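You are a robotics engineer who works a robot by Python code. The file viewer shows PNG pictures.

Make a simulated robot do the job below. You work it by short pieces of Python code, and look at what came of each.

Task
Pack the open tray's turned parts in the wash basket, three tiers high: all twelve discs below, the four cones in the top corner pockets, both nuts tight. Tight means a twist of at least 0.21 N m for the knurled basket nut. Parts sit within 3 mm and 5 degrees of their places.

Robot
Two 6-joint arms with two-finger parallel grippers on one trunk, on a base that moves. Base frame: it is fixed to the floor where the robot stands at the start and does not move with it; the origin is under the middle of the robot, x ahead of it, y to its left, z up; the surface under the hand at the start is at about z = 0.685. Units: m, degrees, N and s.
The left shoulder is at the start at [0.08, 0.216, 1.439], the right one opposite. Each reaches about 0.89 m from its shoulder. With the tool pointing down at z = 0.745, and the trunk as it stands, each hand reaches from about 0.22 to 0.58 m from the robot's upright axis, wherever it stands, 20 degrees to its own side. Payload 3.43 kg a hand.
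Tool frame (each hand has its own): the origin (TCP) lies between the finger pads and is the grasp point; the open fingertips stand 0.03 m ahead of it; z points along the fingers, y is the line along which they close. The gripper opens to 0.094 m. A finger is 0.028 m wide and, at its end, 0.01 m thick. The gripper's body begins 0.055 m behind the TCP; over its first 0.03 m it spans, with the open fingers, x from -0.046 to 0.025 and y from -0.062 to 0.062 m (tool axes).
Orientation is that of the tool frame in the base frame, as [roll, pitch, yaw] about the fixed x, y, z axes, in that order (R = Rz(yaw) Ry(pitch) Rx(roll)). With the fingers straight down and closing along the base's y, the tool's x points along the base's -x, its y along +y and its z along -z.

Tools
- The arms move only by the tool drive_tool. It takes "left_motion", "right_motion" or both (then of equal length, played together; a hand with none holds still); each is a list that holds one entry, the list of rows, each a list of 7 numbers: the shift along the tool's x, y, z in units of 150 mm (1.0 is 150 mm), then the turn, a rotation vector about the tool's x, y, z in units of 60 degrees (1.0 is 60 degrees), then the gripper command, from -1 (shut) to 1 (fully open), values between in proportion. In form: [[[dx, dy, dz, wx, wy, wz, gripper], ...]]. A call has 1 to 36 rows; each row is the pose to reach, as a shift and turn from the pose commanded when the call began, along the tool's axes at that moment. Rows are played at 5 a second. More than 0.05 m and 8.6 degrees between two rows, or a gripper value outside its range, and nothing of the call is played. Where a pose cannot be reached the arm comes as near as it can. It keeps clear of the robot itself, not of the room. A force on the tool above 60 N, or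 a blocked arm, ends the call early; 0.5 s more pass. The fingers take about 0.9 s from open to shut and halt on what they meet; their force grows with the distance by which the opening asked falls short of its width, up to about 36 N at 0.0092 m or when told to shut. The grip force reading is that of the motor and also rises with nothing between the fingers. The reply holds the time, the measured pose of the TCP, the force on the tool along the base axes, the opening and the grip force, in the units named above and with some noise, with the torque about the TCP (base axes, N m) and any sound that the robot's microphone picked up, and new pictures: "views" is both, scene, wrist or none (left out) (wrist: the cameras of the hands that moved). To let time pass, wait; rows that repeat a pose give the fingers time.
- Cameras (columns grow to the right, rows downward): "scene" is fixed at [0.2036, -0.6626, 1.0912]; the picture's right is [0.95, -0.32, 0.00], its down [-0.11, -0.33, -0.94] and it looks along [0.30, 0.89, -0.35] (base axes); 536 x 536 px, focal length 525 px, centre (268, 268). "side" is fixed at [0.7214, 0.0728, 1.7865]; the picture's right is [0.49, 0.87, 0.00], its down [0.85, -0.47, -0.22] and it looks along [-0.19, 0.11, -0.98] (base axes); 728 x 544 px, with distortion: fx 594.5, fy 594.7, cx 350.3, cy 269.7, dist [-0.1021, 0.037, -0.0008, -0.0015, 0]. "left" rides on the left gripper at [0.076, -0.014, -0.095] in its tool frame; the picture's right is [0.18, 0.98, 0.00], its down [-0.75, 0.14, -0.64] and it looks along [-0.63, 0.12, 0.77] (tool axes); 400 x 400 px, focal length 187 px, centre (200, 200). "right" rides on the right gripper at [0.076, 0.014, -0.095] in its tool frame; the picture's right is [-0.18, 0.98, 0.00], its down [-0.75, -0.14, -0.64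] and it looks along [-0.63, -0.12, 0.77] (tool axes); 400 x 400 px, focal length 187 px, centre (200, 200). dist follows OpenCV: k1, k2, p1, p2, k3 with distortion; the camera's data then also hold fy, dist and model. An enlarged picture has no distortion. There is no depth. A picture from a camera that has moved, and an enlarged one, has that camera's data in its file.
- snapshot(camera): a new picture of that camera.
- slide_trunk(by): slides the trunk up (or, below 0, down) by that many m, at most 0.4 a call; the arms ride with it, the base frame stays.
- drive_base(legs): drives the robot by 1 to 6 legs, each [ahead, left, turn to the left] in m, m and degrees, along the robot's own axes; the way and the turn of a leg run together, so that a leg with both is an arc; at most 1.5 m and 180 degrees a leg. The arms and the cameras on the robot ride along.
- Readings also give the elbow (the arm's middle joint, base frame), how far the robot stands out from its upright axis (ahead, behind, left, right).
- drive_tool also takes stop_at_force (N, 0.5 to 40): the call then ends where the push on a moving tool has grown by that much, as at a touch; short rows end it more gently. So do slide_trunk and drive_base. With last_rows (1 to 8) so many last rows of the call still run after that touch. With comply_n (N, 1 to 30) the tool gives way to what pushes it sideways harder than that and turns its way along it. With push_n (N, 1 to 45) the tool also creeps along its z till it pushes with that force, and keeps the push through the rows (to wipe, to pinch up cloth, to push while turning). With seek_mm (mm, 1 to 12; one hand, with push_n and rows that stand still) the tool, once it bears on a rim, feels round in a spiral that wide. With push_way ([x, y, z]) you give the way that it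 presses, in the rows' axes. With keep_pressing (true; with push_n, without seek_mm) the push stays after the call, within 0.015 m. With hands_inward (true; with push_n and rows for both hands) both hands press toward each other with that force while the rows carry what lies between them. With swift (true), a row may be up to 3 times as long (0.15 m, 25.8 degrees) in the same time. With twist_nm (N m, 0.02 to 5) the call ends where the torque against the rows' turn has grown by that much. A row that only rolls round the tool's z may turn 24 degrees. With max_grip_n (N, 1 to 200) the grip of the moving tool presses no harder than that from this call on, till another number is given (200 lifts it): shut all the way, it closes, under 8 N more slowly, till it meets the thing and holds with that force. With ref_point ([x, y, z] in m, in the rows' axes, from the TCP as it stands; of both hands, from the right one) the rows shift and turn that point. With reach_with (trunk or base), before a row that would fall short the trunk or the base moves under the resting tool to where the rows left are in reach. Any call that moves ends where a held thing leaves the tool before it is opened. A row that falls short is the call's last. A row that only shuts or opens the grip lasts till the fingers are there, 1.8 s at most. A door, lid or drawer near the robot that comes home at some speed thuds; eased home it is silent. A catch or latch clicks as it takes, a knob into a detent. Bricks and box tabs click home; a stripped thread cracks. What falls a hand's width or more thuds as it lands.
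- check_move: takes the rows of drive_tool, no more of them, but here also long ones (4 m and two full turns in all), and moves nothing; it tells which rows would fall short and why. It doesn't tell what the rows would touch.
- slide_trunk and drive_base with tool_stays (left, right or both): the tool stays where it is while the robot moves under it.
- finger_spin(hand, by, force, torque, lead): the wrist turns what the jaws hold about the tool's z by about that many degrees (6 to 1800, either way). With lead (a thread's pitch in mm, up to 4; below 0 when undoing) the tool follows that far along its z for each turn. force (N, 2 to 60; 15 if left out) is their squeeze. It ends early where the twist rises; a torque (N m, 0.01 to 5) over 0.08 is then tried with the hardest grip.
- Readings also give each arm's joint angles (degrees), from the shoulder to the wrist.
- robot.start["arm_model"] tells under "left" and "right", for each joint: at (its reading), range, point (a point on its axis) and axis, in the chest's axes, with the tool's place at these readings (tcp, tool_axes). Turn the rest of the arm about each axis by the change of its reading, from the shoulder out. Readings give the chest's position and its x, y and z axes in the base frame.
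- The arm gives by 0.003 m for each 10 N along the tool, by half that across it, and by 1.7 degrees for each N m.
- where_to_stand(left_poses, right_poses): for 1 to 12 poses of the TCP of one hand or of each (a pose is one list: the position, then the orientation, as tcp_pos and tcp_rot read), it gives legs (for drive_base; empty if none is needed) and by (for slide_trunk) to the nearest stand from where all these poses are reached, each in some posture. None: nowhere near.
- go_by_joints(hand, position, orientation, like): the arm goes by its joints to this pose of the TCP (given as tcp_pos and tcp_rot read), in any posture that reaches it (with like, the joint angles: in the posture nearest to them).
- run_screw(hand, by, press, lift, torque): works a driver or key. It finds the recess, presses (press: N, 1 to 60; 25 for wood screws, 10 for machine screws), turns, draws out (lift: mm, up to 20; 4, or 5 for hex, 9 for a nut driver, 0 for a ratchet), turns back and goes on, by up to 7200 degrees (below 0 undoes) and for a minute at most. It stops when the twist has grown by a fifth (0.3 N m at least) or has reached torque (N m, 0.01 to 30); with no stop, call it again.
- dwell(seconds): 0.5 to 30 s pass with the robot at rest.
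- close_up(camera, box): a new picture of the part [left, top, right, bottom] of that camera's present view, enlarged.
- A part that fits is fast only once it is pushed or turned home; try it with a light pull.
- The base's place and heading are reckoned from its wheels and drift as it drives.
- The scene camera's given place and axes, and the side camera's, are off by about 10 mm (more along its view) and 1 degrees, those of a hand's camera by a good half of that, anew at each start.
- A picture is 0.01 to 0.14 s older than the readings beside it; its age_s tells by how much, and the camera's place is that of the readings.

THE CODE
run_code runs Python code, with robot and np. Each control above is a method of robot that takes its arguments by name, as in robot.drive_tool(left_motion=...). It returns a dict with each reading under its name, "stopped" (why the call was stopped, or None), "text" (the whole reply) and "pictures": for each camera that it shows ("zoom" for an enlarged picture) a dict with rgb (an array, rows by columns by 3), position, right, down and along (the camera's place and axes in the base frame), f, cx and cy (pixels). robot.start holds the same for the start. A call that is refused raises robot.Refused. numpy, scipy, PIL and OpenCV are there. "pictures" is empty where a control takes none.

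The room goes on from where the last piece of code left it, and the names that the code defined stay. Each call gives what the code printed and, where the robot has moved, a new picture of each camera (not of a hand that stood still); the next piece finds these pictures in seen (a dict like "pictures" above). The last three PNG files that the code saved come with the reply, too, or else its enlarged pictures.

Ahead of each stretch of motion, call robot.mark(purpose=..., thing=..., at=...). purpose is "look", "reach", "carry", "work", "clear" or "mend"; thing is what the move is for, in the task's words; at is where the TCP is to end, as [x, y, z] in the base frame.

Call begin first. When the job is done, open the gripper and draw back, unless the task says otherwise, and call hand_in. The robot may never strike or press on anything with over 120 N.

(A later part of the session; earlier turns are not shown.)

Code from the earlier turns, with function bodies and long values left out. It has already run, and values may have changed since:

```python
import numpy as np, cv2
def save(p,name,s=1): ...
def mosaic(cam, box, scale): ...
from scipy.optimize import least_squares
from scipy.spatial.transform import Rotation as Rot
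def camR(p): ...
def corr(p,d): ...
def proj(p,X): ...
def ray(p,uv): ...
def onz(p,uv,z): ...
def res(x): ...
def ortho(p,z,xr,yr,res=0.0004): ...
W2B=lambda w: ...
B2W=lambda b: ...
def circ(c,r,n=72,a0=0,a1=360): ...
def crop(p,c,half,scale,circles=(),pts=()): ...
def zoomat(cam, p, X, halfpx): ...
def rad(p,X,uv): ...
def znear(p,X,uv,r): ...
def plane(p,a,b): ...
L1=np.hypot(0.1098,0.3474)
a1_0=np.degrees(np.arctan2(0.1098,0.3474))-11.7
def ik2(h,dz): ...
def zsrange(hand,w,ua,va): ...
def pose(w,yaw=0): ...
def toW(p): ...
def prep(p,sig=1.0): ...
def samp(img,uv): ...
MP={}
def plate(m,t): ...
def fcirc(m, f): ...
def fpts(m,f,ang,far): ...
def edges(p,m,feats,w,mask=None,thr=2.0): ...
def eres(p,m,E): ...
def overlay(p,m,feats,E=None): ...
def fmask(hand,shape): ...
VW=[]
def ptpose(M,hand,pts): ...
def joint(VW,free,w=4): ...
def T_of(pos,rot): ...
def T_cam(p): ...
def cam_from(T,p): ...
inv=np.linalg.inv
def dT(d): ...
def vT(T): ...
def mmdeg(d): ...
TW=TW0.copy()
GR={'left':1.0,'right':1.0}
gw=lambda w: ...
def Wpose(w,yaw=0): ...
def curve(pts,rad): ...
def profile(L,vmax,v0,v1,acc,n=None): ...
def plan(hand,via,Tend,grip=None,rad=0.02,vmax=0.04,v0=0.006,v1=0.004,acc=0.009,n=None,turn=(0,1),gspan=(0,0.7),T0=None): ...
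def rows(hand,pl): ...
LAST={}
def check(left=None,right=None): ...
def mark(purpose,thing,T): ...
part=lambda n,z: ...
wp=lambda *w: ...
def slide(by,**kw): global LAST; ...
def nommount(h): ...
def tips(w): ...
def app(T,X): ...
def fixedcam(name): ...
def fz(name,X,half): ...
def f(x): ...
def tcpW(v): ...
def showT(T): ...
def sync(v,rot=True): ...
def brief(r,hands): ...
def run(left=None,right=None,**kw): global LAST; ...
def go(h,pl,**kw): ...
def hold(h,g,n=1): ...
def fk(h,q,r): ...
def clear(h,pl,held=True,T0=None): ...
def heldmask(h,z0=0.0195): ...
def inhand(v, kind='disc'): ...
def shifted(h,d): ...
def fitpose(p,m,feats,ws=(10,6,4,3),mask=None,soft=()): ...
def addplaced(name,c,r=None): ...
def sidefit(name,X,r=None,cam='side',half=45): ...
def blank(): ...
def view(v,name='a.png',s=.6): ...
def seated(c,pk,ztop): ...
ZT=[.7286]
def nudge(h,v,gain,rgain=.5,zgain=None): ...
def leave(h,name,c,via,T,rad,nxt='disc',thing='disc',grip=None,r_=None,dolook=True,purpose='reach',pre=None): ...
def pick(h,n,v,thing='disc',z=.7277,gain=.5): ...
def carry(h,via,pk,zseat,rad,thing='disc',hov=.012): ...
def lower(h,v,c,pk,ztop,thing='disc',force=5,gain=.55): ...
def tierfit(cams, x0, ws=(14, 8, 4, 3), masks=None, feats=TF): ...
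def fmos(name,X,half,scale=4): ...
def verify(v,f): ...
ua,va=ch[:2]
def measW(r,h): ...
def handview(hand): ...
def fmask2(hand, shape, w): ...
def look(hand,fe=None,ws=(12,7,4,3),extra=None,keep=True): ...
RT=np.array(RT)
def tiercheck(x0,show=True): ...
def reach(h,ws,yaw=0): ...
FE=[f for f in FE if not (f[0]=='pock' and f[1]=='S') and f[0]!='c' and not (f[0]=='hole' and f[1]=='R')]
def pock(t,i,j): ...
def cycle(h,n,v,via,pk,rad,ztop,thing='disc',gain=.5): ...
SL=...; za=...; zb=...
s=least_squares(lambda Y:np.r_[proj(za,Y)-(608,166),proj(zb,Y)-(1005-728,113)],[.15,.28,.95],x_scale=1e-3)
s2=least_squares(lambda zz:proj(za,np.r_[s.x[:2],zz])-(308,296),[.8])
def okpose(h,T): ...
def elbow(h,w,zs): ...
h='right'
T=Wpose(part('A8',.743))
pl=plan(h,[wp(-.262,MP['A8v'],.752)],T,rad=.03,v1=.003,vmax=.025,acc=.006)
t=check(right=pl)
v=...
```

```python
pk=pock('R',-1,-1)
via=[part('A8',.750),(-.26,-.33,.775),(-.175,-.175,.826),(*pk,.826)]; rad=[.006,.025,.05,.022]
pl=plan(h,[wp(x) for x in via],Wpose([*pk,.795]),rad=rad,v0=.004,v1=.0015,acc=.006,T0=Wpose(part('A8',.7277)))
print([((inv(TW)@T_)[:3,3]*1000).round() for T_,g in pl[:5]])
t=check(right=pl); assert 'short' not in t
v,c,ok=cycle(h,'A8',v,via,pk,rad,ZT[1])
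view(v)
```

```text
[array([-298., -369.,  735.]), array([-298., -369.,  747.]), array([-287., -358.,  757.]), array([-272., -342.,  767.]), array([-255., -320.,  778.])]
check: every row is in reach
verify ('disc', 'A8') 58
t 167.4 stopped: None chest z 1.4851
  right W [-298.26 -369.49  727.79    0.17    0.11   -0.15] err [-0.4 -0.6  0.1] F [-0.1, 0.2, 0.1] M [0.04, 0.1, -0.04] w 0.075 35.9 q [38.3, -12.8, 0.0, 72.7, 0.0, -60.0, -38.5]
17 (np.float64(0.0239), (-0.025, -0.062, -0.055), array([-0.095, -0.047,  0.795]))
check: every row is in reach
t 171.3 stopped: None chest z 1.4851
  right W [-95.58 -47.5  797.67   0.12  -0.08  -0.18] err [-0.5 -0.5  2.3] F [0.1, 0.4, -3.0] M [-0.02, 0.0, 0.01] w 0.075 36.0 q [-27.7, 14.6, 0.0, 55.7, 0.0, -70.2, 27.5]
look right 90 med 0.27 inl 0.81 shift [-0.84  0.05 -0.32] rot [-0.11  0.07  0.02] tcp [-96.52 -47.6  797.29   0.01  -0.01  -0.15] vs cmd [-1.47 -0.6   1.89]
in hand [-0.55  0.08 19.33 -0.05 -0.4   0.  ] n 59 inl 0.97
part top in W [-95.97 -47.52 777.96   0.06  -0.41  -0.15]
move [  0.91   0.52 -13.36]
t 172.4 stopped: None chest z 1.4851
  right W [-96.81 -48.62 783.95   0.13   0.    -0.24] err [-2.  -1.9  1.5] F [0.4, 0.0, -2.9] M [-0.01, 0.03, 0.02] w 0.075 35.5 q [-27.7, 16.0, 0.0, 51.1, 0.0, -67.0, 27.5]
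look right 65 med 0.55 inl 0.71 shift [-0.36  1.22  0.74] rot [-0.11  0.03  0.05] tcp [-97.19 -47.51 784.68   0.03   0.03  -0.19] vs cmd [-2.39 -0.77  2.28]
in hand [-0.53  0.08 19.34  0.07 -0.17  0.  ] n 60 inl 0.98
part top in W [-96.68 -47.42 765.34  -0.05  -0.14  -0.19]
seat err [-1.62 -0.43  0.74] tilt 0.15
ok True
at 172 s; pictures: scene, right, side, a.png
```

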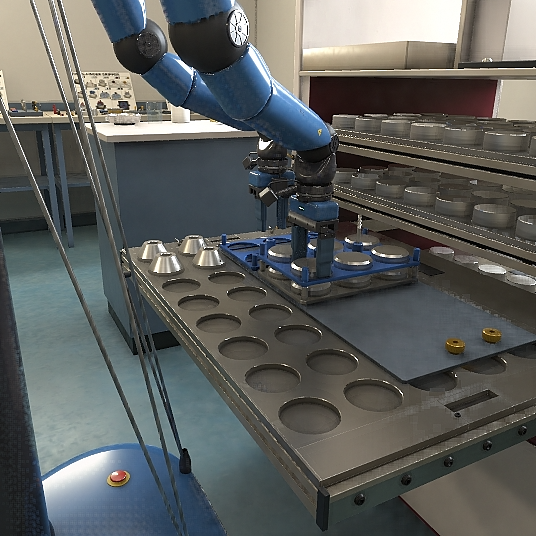

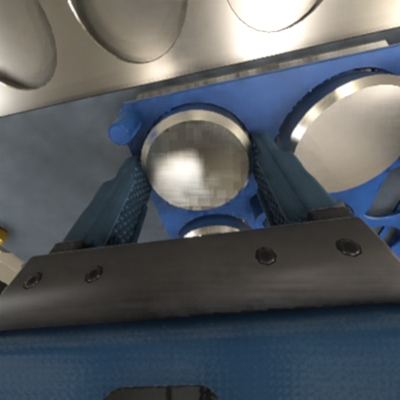

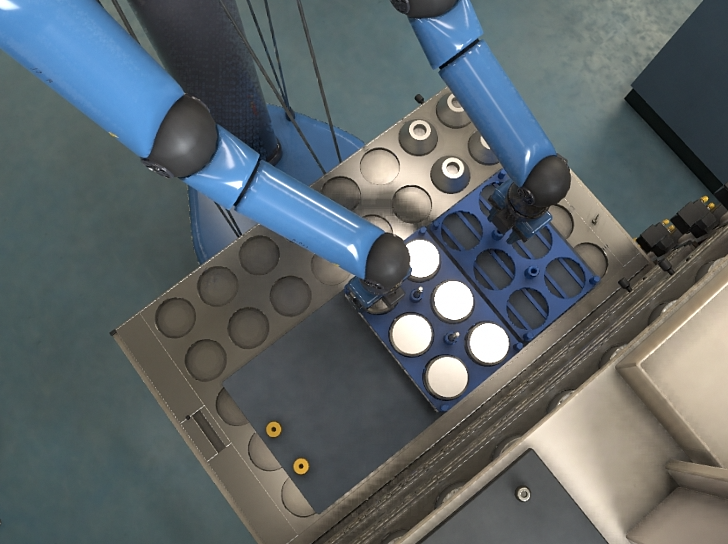

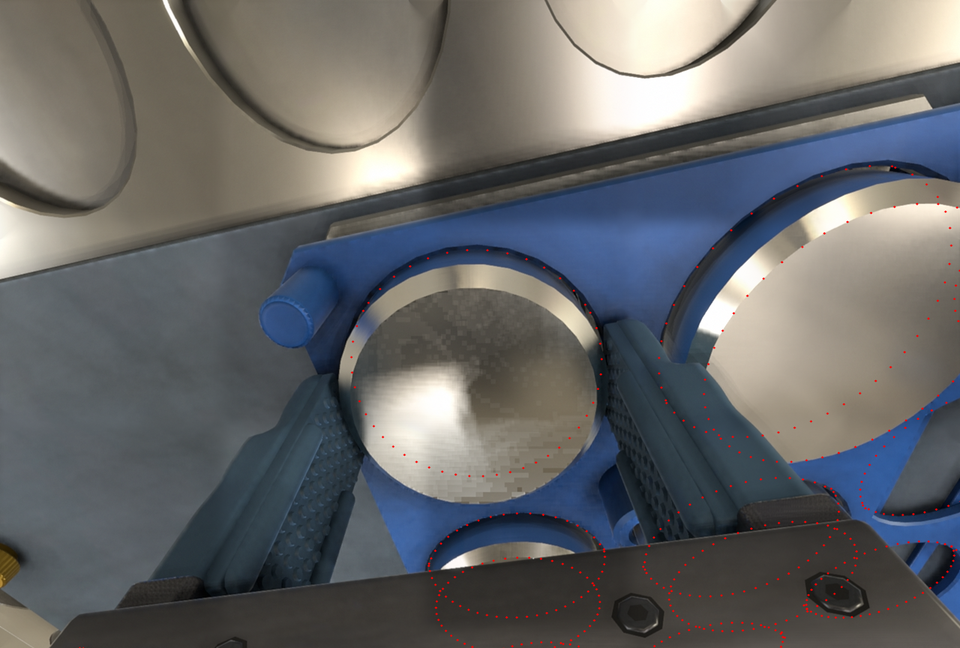

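```python
leave(h,'R-1R',c,[(*pk,.825),(-.085,-.13,.86)],Wpose(part('N1',.925)),[.018,.05],nxt='knurled basket nut',grip=gw(.046),dolook=False,pre=np.array([.0008,.0002,-.0007]))
for n in ('R1L','R0L','R-1L','R1R','R0R','R-1R'): sidefit(n,[MP[n+'u'],MP[n+'v'],ZT[1]])
z=fz('scene',[0,0,.75],95)
h='left'
v=look(h); view(v); save(z,'b.png',2)
```

```text
13 (np.float64(0.0196), (-0.046, -0.024, -0.055), array([-0.096, -0.047,  0.783]))
check: every row is in reach
t 172.8 stopped: None chest z 1.4851
  right W [-96.88 -47.57 783.65   0.    -0.    -0.25] err [-1.9 -0.7  1. ] F [0.5, 0.2, -2.3] M [0.01, 0.03, -0.01] w 0.075 35.1 q [-27.7, 16.1, 0.0, 50.7, 0.0, -66.8, 27.5]
t 173.6 stopped: None chest z 1.4851
  right W [-95.59 -47.77 784.55   0.    -0.    -0.25] err [-0.6 -0.9  1.9] F [-0.2, -1.1, -0.4] M [0.01, -0.03, -0.02] w 0.0848 0.1 q [-27.7, 16.3, 0.0, 50.3, 0.0, -66.6, 27.4]
t 176.7 stopped: None chest z 1.4851
  right W [ -19.88 -340.22  925.97    0.41   -0.14   -0.09] err [-0.4 -0.4  1. ] F [0.3, 0.4, 0.3] M [-0.02, 0.03, -0.01] w 0.0458 0.0 q [12.8, 16.1, 0.0, 77.6, 0.2, -93.7, -13.1]
R1L side [ 95.74  47.82 764.6 ] n 60 inl 1.0
R0L side [ -0.32  47.16 764.6 ] n 60 inl 1.0
R-1L side [-95.24  48.47 764.6 ] n 60 inl 1.0
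R1R side [ 95.62 -46.29 764.6 ] n 60 inl 1.0
R0R side [  0.55 -48.45 764.6 ] n 60 inl 1.0
R-1R side [-95.79 -47.48 764.6 ] n 60 inl 1.0
look left 354 med 0.6 inl 0.73 shift [-0.16  1.1  -0.21] rot [ 0.07 -0.12  0.03] tcp [-46.71 205.91 792.95  -0.12  -0.03 -90.24] vs cmd [ 0.19  0.69 -0.05]
at 177 s; pictures: scene, right, side, a.png, b.png
```

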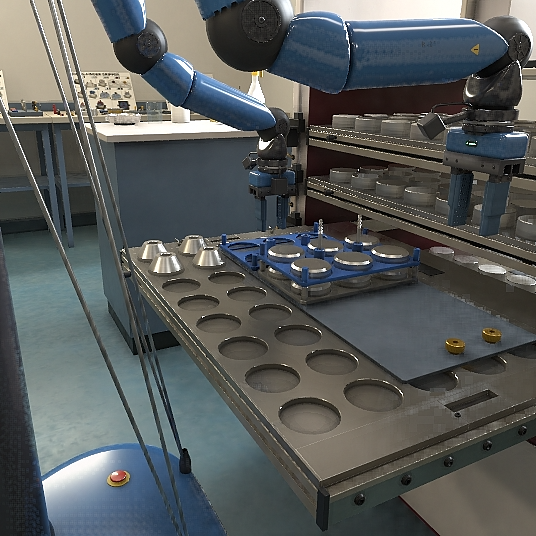

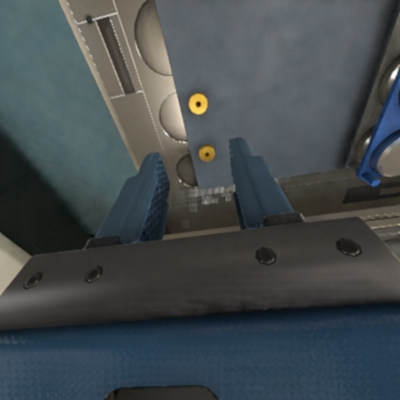

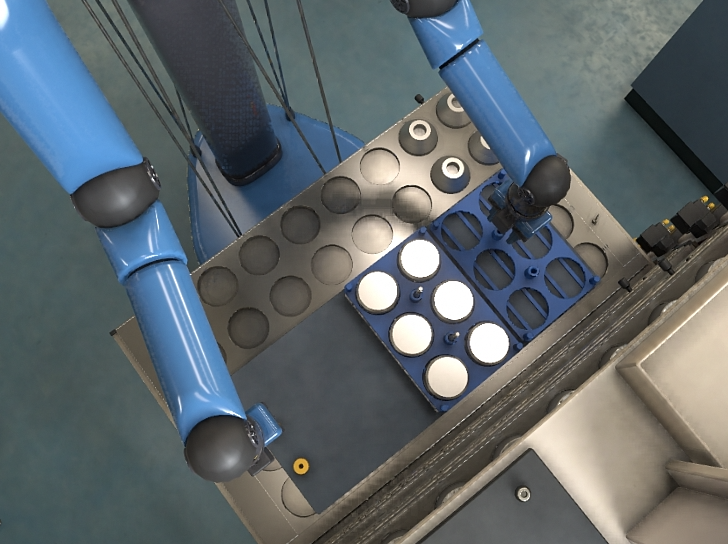

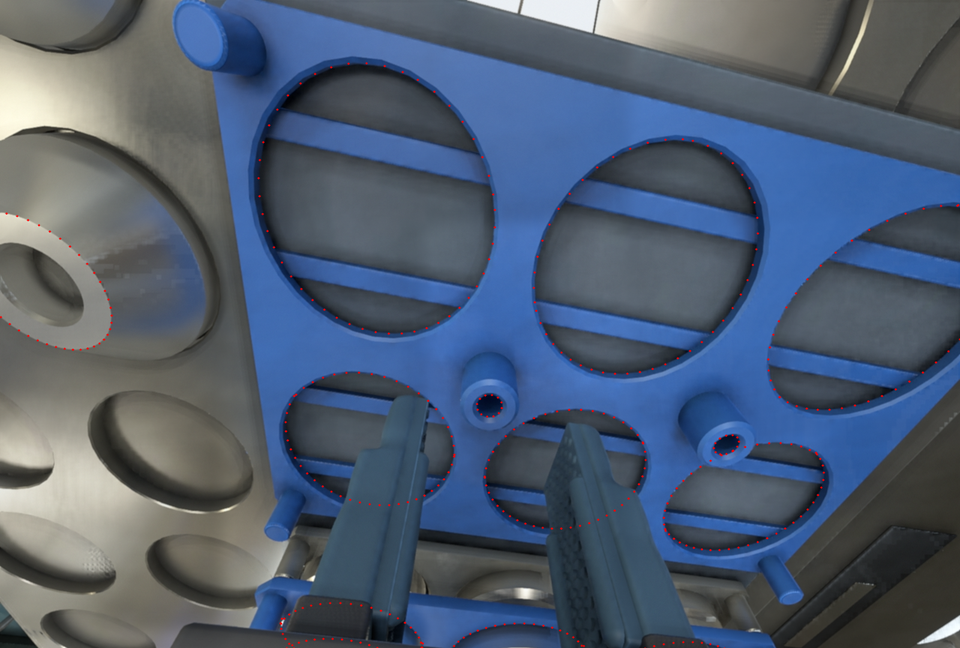

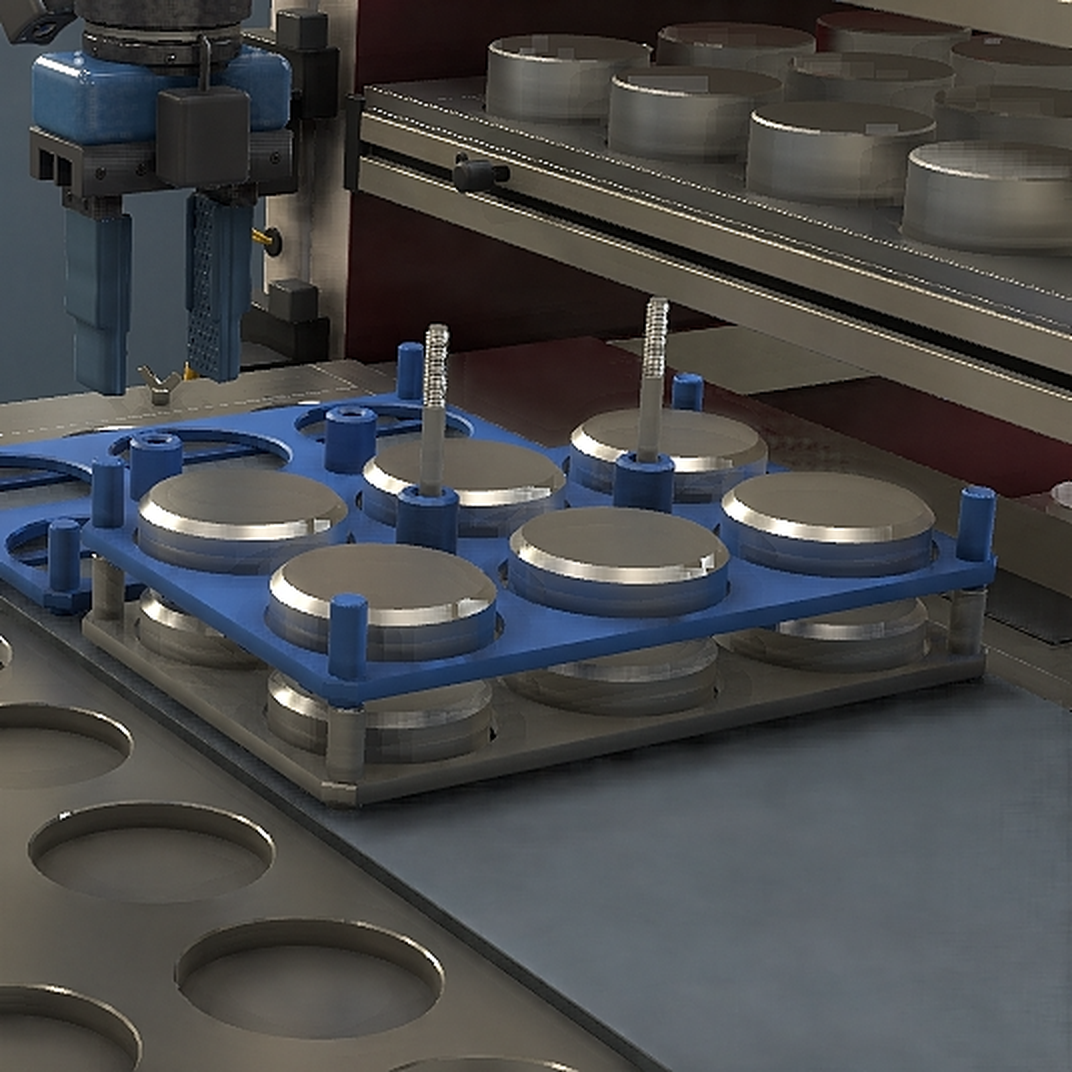

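```python
nudge(h,v,.7,.7,.7)
T=Wpose([SL[0],SL[1],.7486],-90)
pl=plan(h,[],T,vmax=.012,v0=.005,v1=.003,acc=.004); t=check(left=pl); assert 'short' not in t
mark('reach','basket tier',T)
r=go(h,pl+[(T,-1)])
assert not r['stopped'] and .018<r['left_width']<.024
T=Wpose([RT[0,0],RT[0,1],.889],-90)
pl=plan(h,[wp(SL[0],SL[1],.772),wp(-.064,SL[1],.795),wp(-.064,SL[1],.899),wp(RT[0,0],RT[0,1],.899)],T,rad=[.012,.012,.05,.006],vmax=.028,v0=.004,v1=.0015,acc=.004); t=check(left=pl)
print(len(pl)); assert 'short' not in t
mark('carry','basket tier',Wpose([-.0475,0,.8205],-90))
r=go(h,pl)
x,Tt=tiercheck([.0007,0.0003,measW(r,h)[2,3]-.7487,0,0,0])
```

```text
check: every row is in reach
t 178.9 stopped: None chest z 1.487
  left W [-46.47 204.79 749.     0.21   0.21 -89.86] err [ 0.4 -0.4  0.4] F [-0.4, -0.5, -0.3] M [0.02, -0.01, 0.03] w 0.0216 36.2 q [1.8, 23.6, 0.0, 30.5, -0.3, -54.0, -91.0]
check: every row is in reach
19
t 183.2 stopped: None chest z 1.4865
  left W [-47.36  -0.61 889.51   0.16  -0.16 -90.09] err [-0.6 -0.9  0.5] F [0.4, 1.0, -2.0] M [0.01, 0.1, 0.0] w 0.0216 36.2 q [-24.8, 16.8, 0.0, 69.7, -0.1, -86.4, -64.9]
tier [ -0.86   0.29 141.75  -0.42  -0.1   -0.36] n 611 inl 0.73 med 0.62
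 hole bottom - rod tip [-1.53  0.21  8.84]
 hole bottom - rod tip [-1.53 -0.31  9.05]
at 183 s; pictures: scene, left, side, b.png, c.png
```

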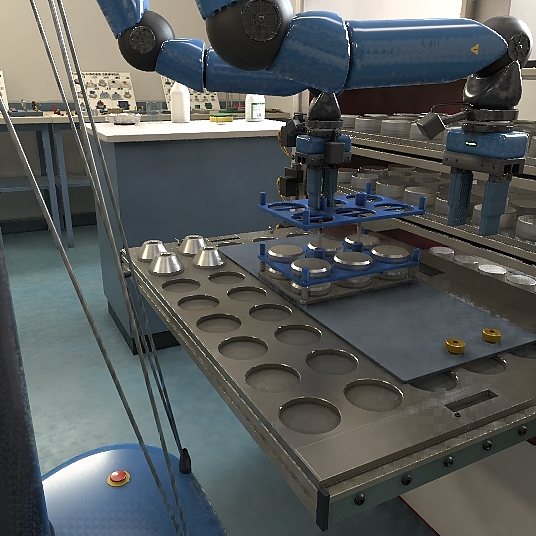

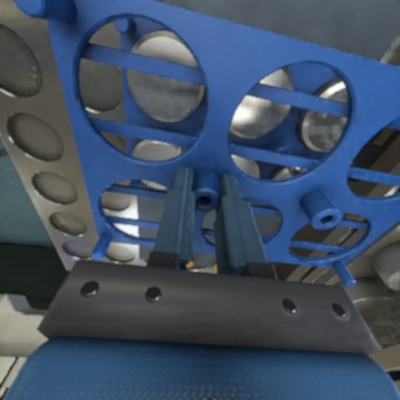

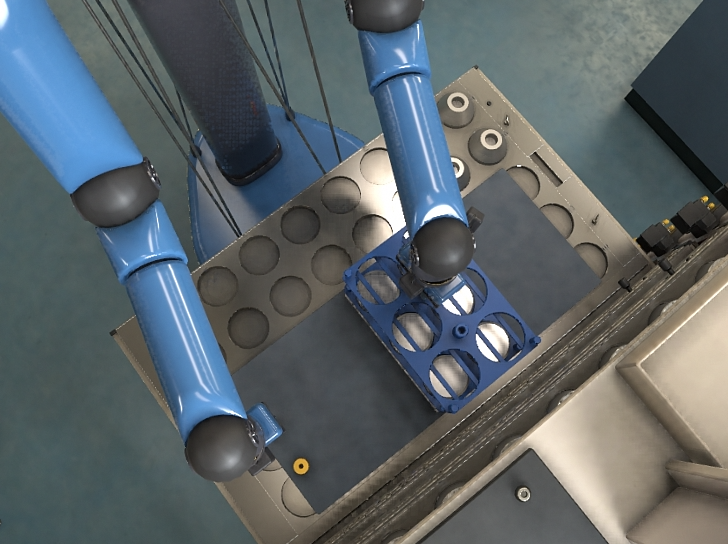

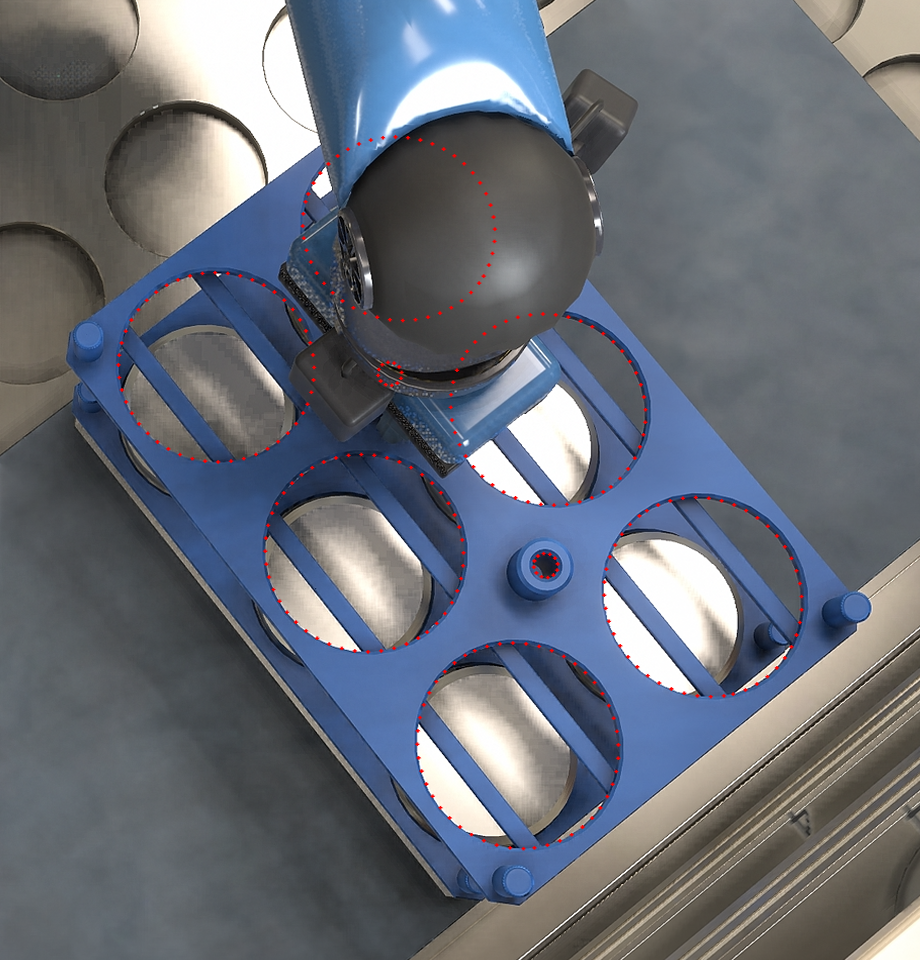

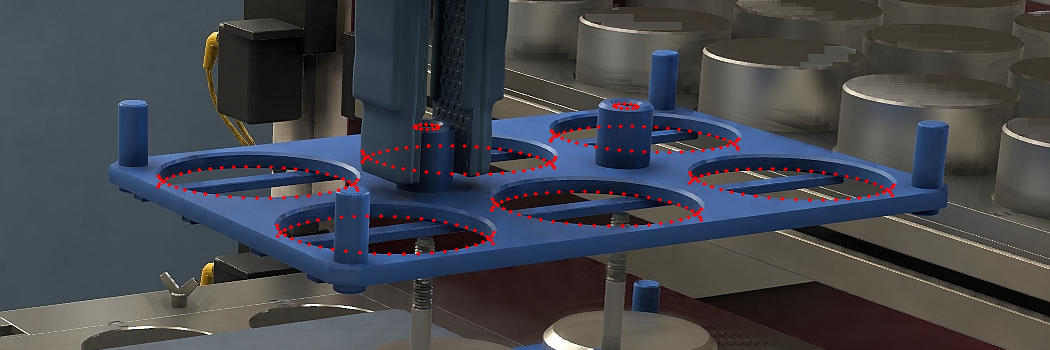

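```python
def rotW(T,rv):
    T=T.copy(); T[:3,:3]=TW[:3,:3]@Rot.from_rotvec(np.radians(rv)).as_matrix()@TW[:3,:3].T@T[:3,:3]; return T
T1=rotW(shifted(h,[.0011,-.0003,-.003]),[.3,.05,.3]); T2=rotW(shifted(h,[.0009,-.0003,-.0700]),[.3,.05,.3])
pl=[(T1,-1)]+plan(h,[],T2,vmax=.005,v0=.0018,v1=.002,acc=.0004,T0=T1)
print(len(pl))
r=go(h,pl,stop_at_force=7)
x,Tt=tiercheck([.0003,0.0003,measW(r,h)[2,3]-.7483,0,0,0])
```

```text
20
t 187.4 stopped: None chest z 1.4866
  left W [-44.17  -0.27 819.89   0.32   0.25 -89.49] err [ 1.7 -0.3  0.9] F [-2.0, -1.0, 0.1] M [-0.08, 0.32, -0.05] w 0.0216 36.2 q [-24.9, 22.2, 0.0, 48.5, -0.4, -70.7, -64.3]
tier [ 1.65  0.42 71.85  0.01  0.01  0.14] n 577 inl 0.76 med 0.46
 hole bottom - rod tip [  0.95   0.01 -60.97]
 hole bottom - rod tip [  0.95   0.31 -60.95]
at 187 s; pictures: scene, left, side, b.png, c.png
```

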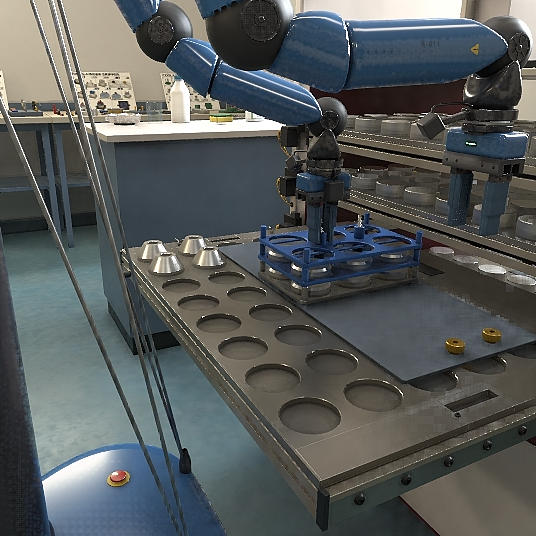

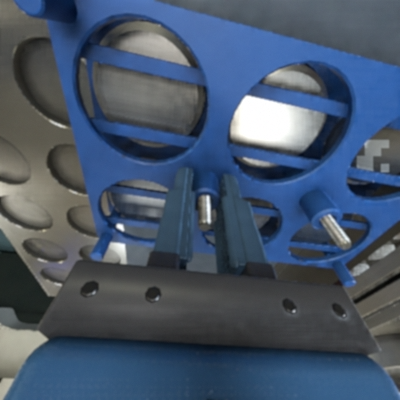

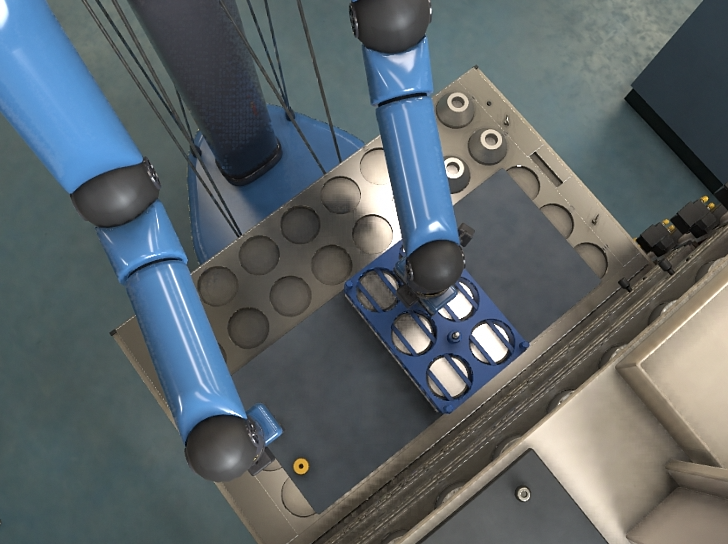

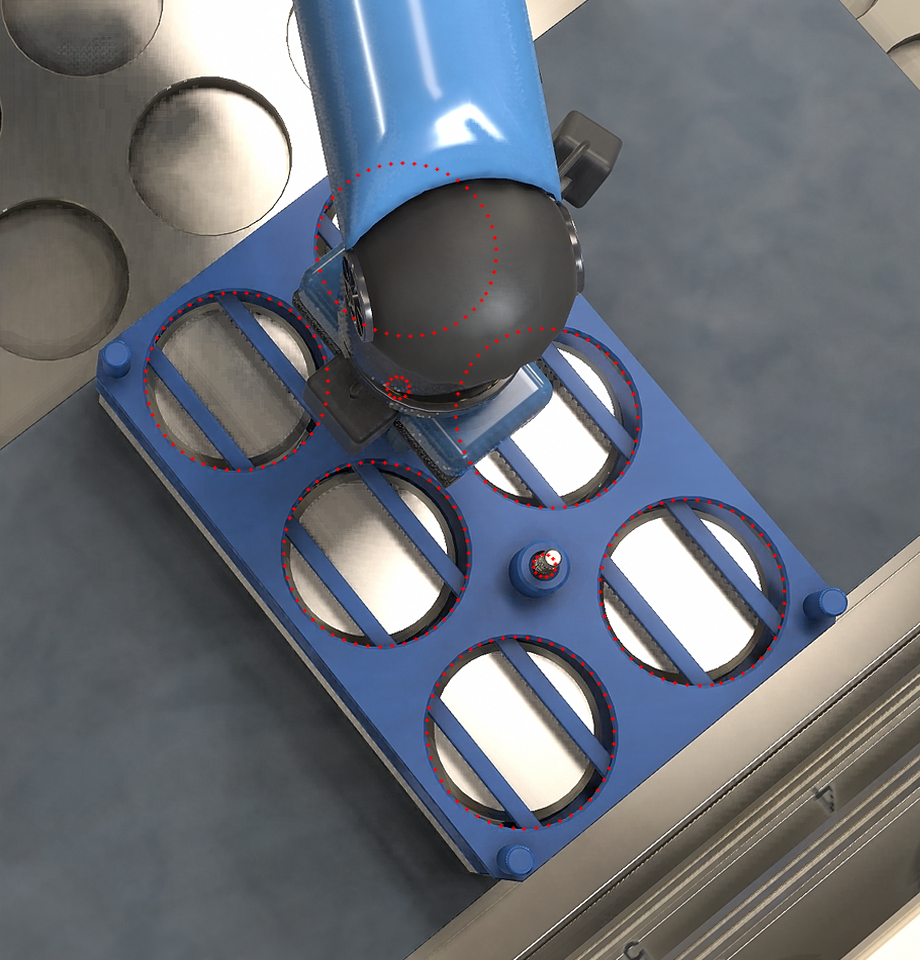

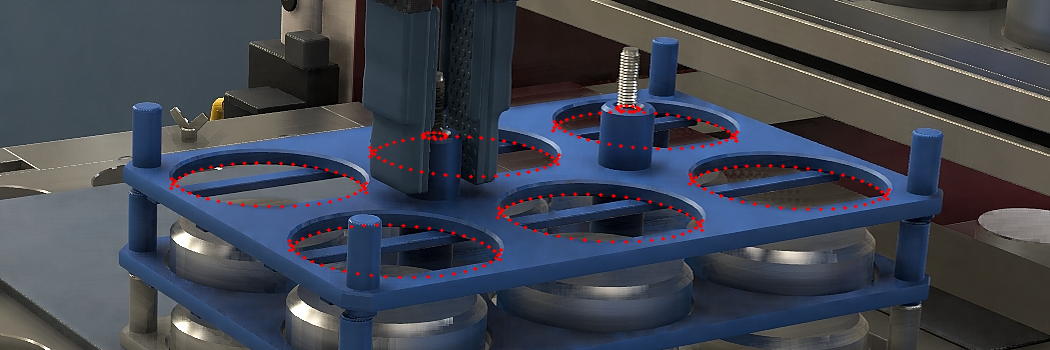

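```python
pl_=VW[5]['p']
for nm,uv,zz in [('base',(706,110),.699),('wing1',(729,70),.712),('wing2',(681,136),.712)]: print(nm,(onz(pl_,uv,zz)*1000).round(1),(onz(pl_,uv,zz-.005)*1000).round(1))
print('screw',(onz(VW[3]['p'],(1214,277),.699)*1000).round(1))
z=fz('side',[-.22,.35,.70],50)
im=z['rgb'].copy()
for n in ('B1','A1'):
    X=np.array([[MP[n+'u']+a,MP[n+'v']+b,.70] for a,b in [(-.014,.0425),(.014,.0425),(.014,.054),(-.014,.054)]])
    cv2.polylines(im,[proj(z,X).astype(np.int32)],True,(255,0,0),1)
save(im,'a.png',1.5)
```

```text
base [-212.6  381.1  699. ] [-212.8  380.6  694. ]
wing1 [-222.9  388.9  712. ] [-223.3  388.4  707. ]
wing2 [-204.1  374.8  712. ] [-204.2  374.2  707. ]
screw [-267.7  381.7  699. ]
at 187 s; pictures: a.png
```

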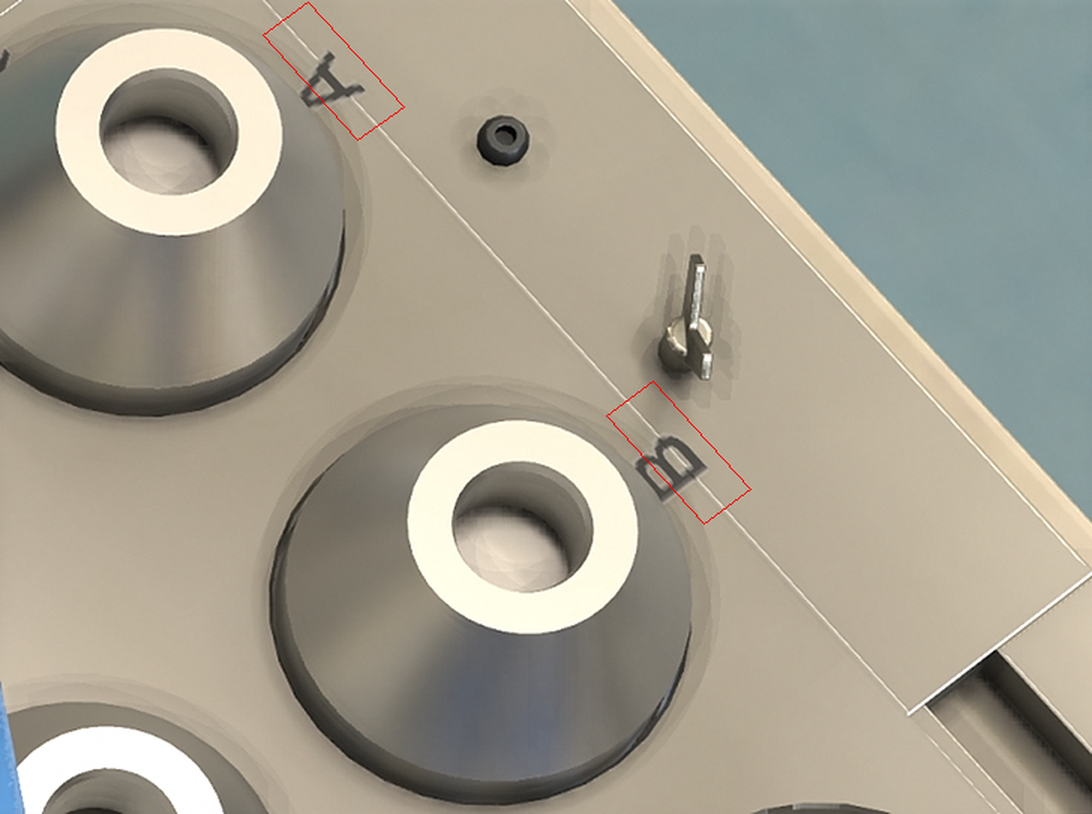

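```python
r=go(h,[(shifted(h,[-.0008,0,0]),-1)],views='none')
mark('clear','basket tier',Wpose([-.047,.06,.856],-90))
r=go(h,hold(h,gw(.042)),views='none')
GO=gw(.083)
T=Wpose(part('B1',.752))
pl=plan(h,[wp(-.0468,0,.85),wp(-.0468,.065,.857),wp(-.08,.15,.85),wp(part('B1',.80))],T,grip=GO,rad=[.015,.02,.04,.03],turn=(.33,.85),gspan=(.4,1),v1=.0025,n=20)
cl=clear(h,pl,False); print(len(pl),cl); t=check(left=pl)
assert 'short' not in t and cl[0]>.006
mark('reach','cone',T)
r=go(h,pl)
x,Tt=tiercheck([.0008,0.0004,.072,0,0,0])
MP['Lu'],MP['Lv'],MP['La'],MP['Lz']=x[0],x[1],x[5],x[2]
FE=[f for f in FE if f[0] in('cone','nut') or (f[0]=='pock' and f[1]=='L')]
v=look(h); view(v)
```

```text
t 187.9 stopped: None chest z 1.4865
  left W [-45.63  -1.8  820.1    0.47   0.16 -89.65] err [ 1.1 -1.8  1.1] F [0.0, 0.1, -0.8] M [-0.14, 0.22, -0.01] w 0.0216 35.9 q [-24.9, 22.1, 0.0, 48.7, -0.4, -70.8, -64.2]
t 188.8 stopped: None chest z 1.4865
  left W [-45.05  -1.28 819.5    0.47   0.16 -89.65] err [ 1.7 -1.3  0.5] F [0.6, -0.3, -0.3] M [0.0, -0.01, 0.02] w 0.0425 0.0 q [-24.8, 22.1, 0.0, 48.5, -0.4, -70.6, -64.3]
20 (np.float64(0.0162), (-0.018, -0.04, 0.03), array([-0.047, -0.   ,  0.82 ]))
check: every row is in reach
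t 193.2 stopped: None chest z 1.4865
  left W [-198.78  315.    752.94   -0.1    -0.23    0.14] err [-1.6 -1.9  0.9] F [-0.2, 0.2, 0.7] M [0.02, -0.01, 0.0] w 0.0824 0.0 q [25.5, -3.1, 0.0, 68.5, 0.2, -65.2, -25.1]
tier [ 1.18  0.46 71.63 -0.08  0.06  0.14] n 673 inl 0.78 med 0.44
 hole bottom - rod tip [  0.47   0.03 -61.15]
 hole bottom - rod tip [  0.48   0.34 -61.21]
look left 137 med 0.3 inl 0.97 shift [ 1.15  1.84 -0.88] rot [ 0.08 -0.05  0.03] tcp [-197.57  317.01  752.16   -0.02   -0.28    0.17] vs cmd [-0.39  0.08  0.16]
at 193 s; pictures: scene, left, side, b.png, c.png, a.png
```

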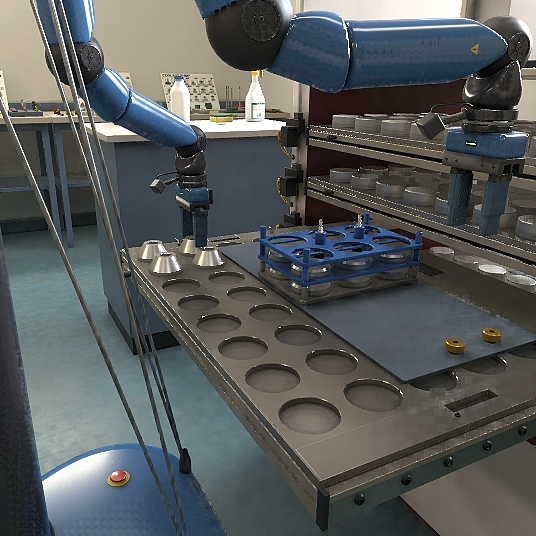

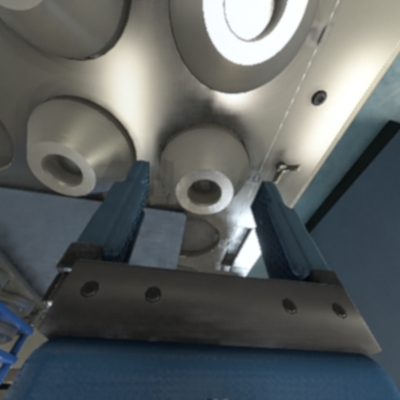

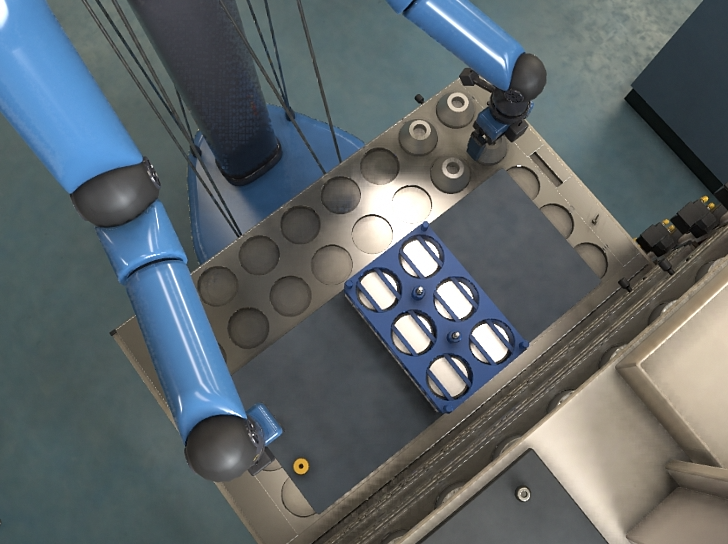

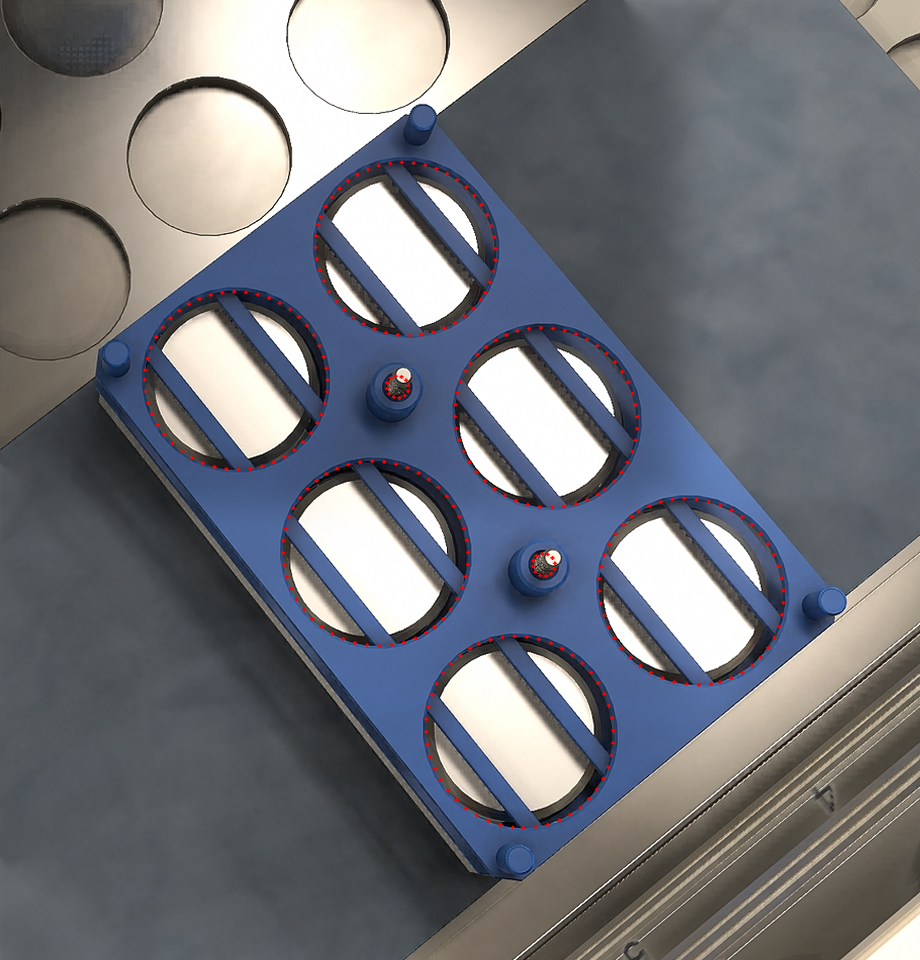

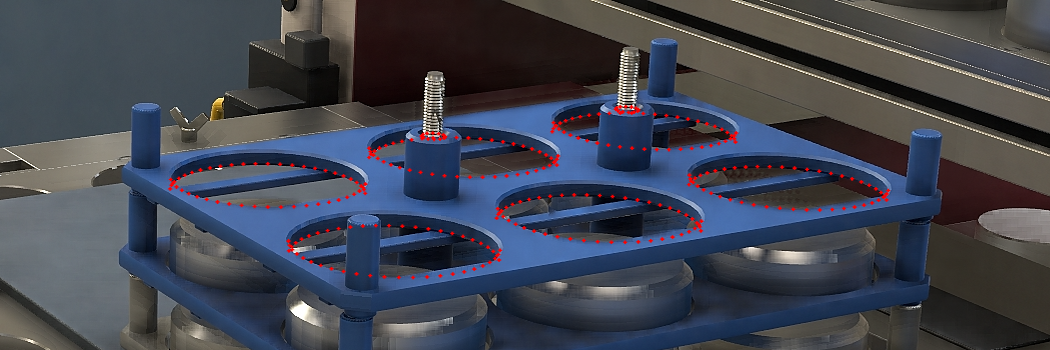

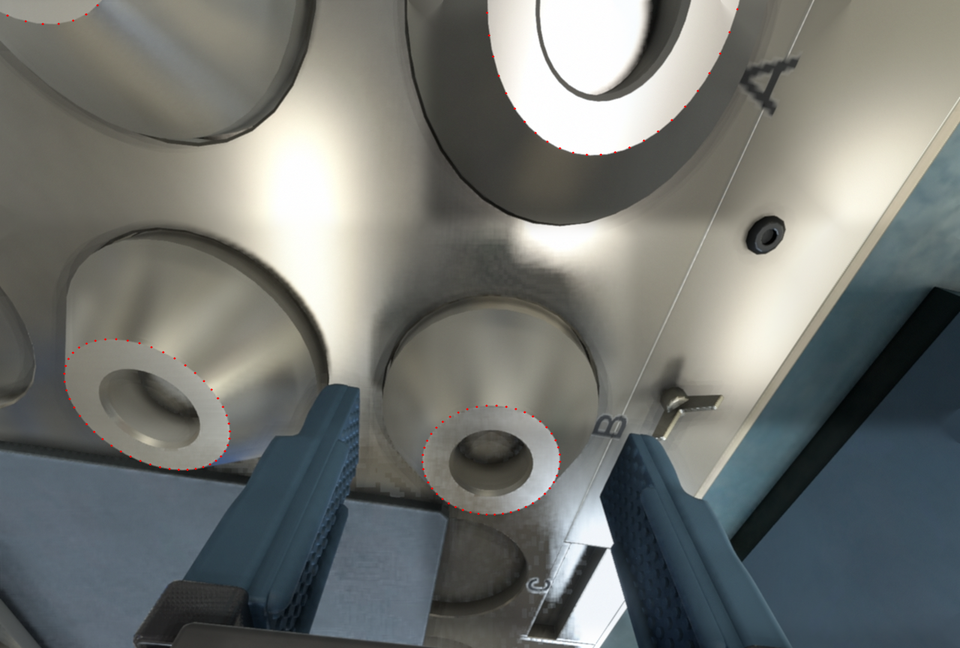

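```python
ZC=MP['zc']+(.7286-.7084)+.0718
verify(v,('cone','B1'))
pick(h,'B1',v,'cone',z=.7275)
pk=pock('L',-1,-1); print(pk,ZC)
v,c=carry(h,[part('B1',.80),(-.17,.21,.862),(-.112,.04,.862),(*pk,.862)],pk,ZC-.004,[.03,.06,.04,.022],'cone')
view(v)
```

```text
verify ('cone', 'B1') 52
t 195.5 stopped: None chest z 1.4865
  left W [-194.84  315.82  727.47    0.08   -0.07    0.2 ] err [ 2.3 -1.1 -0. ] F [-0.6, 0.9, 0.9] M [0.02, -0.03, -0.02] w 0.075 36.0 q [25.2, -0.2, 0.0, 59.9, 0.1, -59.5, -24.8]
(np.float64(-0.09370228239390845), np.float64(-0.04725379663769116)) 0.823343883647429
18 (np.float64(0.0129), 'part', array([-0.101, -0.012,  0.862]))
check: every row is in reach
t 199.5 stopped: None chest z 1.4865
  left W [-95.24 -48.22 830.86  -0.01  -0.16   0.06] err [-1.5 -1.  -0.5] F [-0.6, -1.1, -4.4] M [0.02, -0.01, 0.03] w 0.075 35.8 q [-33.1, 16.8, 0.0, 58.8, -0.1, -75.4, 33.6]
look left 63 med 0.35 inl 0.86 shift [ 0.5   0.57 -0.35] rot [-0.04  0.01 -0.01] tcp [-94.75 -47.72 830.49  -0.05  -0.15   0.06] vs cmd [-1.04 -0.47 -0.85]
in hand [ 0.33 -0.03 -3.87  0.02  0.37  0.  ] n 56 inl 0.95
part top in W [-95.09 -47.74 834.36  -0.06   0.22   0.06]
at 200 s; pictures: scene, left, side, a.png
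```

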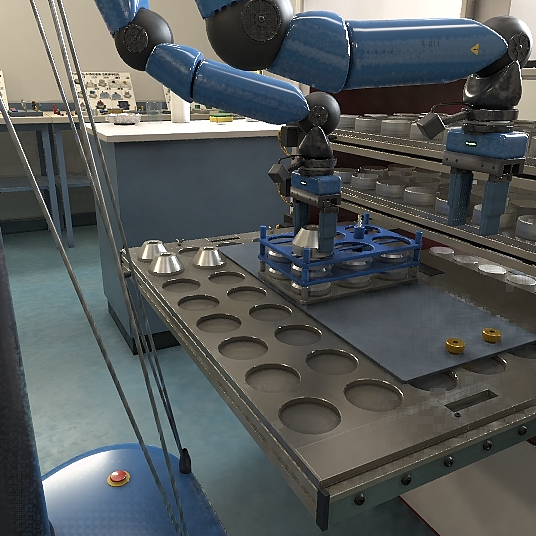

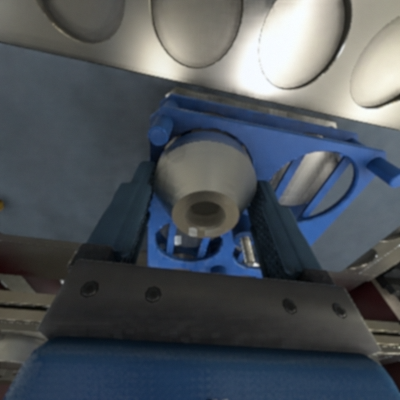

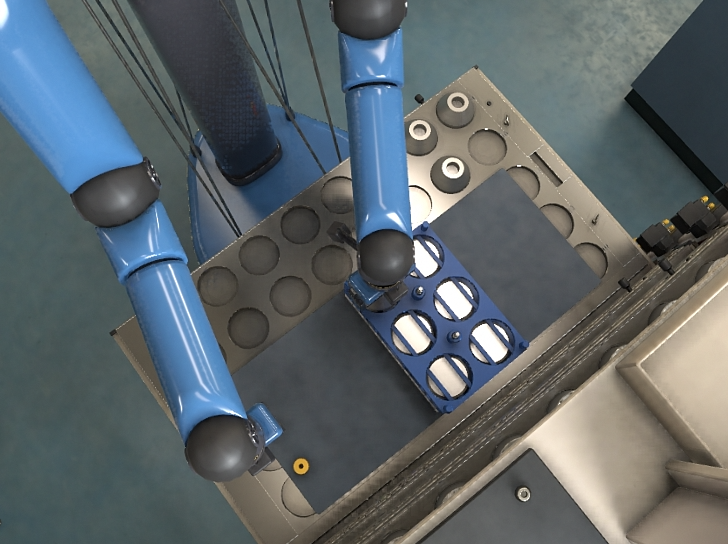

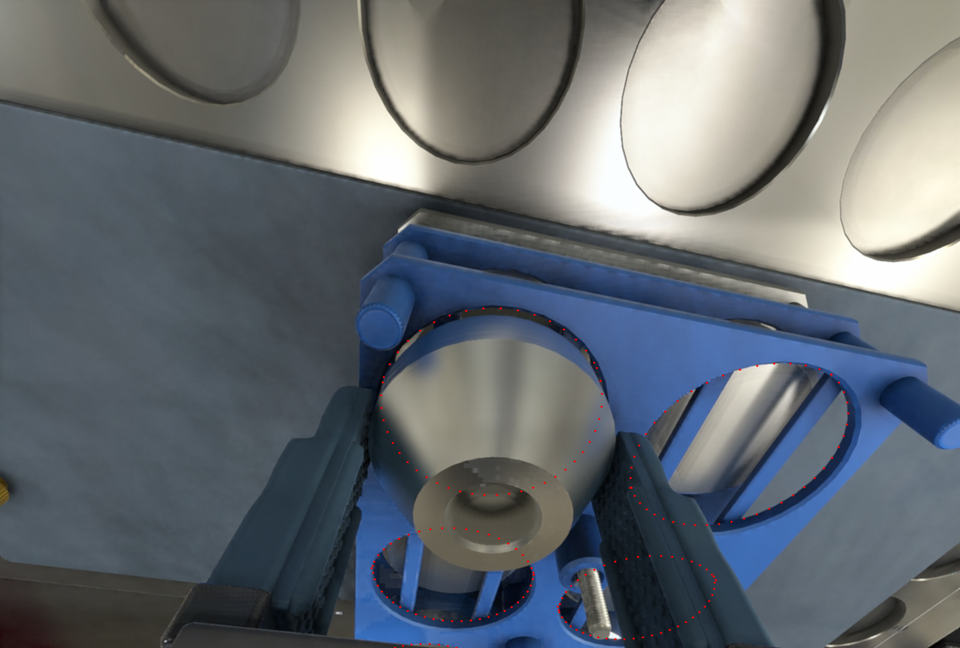

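```python
aim=lambda pk:(pk[0]-.0004,pk[1]-.0001)
v,c=lower(h,v,c,aim(pk),ZC,'cone'); ok=seated(c,pk,ZC); view(v)
if ok:
    v=leave(h,'C-1R',c,[(*pk,.864),(-.13,.10,.864),(-.205,MP['A1v'],.80),(-.262,MP['A1v'],.762)],Wpose(part('A1',.744)),[.012,.06,.04,.03],nxt='cone',thing='cone',r_=MP['rc'])
    cc,z,_=sidefit('C-1R',[*pk,ZC],MP['rc']); view(v,'b.png')
```

```text
move [  0.99   0.39 -11.02]
t 200.6 stopped: None chest z 1.4866
  left W [-92.74 -48.17 820.29  -0.07  -0.27   0.15] err [ 0.4 -1.1  0.4] F [0.4, 0.5, -2.7] M [0.0, 0.06, -0.03] w 0.075 36.2 q [-33.0, 17.8, 0.0, 55.2, -0.1, -72.7, 33.4]
look left 72 med 0.4 inl 0.76 shift [-1.33  1.57 -1.18] rot [ 0.04  0.05 -0.06] tcp [-94.14 -46.63 819.04  -0.03  -0.21   0.09] vs cmd [-0.96  0.44 -0.83]
in hand [ 0.33 -0.03 -3.85  0.06  0.3   0.  ] n 53 inl 1.0
part top in W [-94.48 -46.66 822.89  -0.1    0.08   0.09]
seat err [-0.78  0.59 -0.45] tilt 0.13
17 (np.float64(0.0241), (-0.018, 0.0415, 0.03), array([-0.094, -0.047,  0.822]))
check: every row is in reach
t 201.4 stopped: None chest z 1.4865
  left W [-92.01 -48.11 819.     0.    -0.2    0.15] err [ 1.6 -1.2 -0.5] F [-0.8, -0.3, -0.8] M [0.0, -0.01, 0.01] w 0.0832 0.0 q [-33.0, 17.9, 0.0, 54.9, -0.1, -72.6, 33.4]
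t 205.3 stopped: None chest z 1.4865
  left W [-297.8   317.4   743.43   -0.02   -0.06    0.18] err [-0.3  0.4 -0.6] F [0.1, -0.5, -0.2] M [-0.03, -0.02, 0.03] w 0.0832 0.0 q [37.5, -15.4, 0.0, 78.1, 0.2, -62.5, -37.2]
look left 104 med 0.31 inl 0.97 shift [-0.62 -0.47  0.48] rot [ 0.09 -0.08 -0.03] tcp [-298.29  317.03  744.06    0.07   -0.14    0.15] vs cmd [-0.83 -0.    0.06]
C-1R side [-94.61 -47.43 823.34] n 60 inl 1.0
at 205 s; pictures: scene, left, side, a.png, b.png
```

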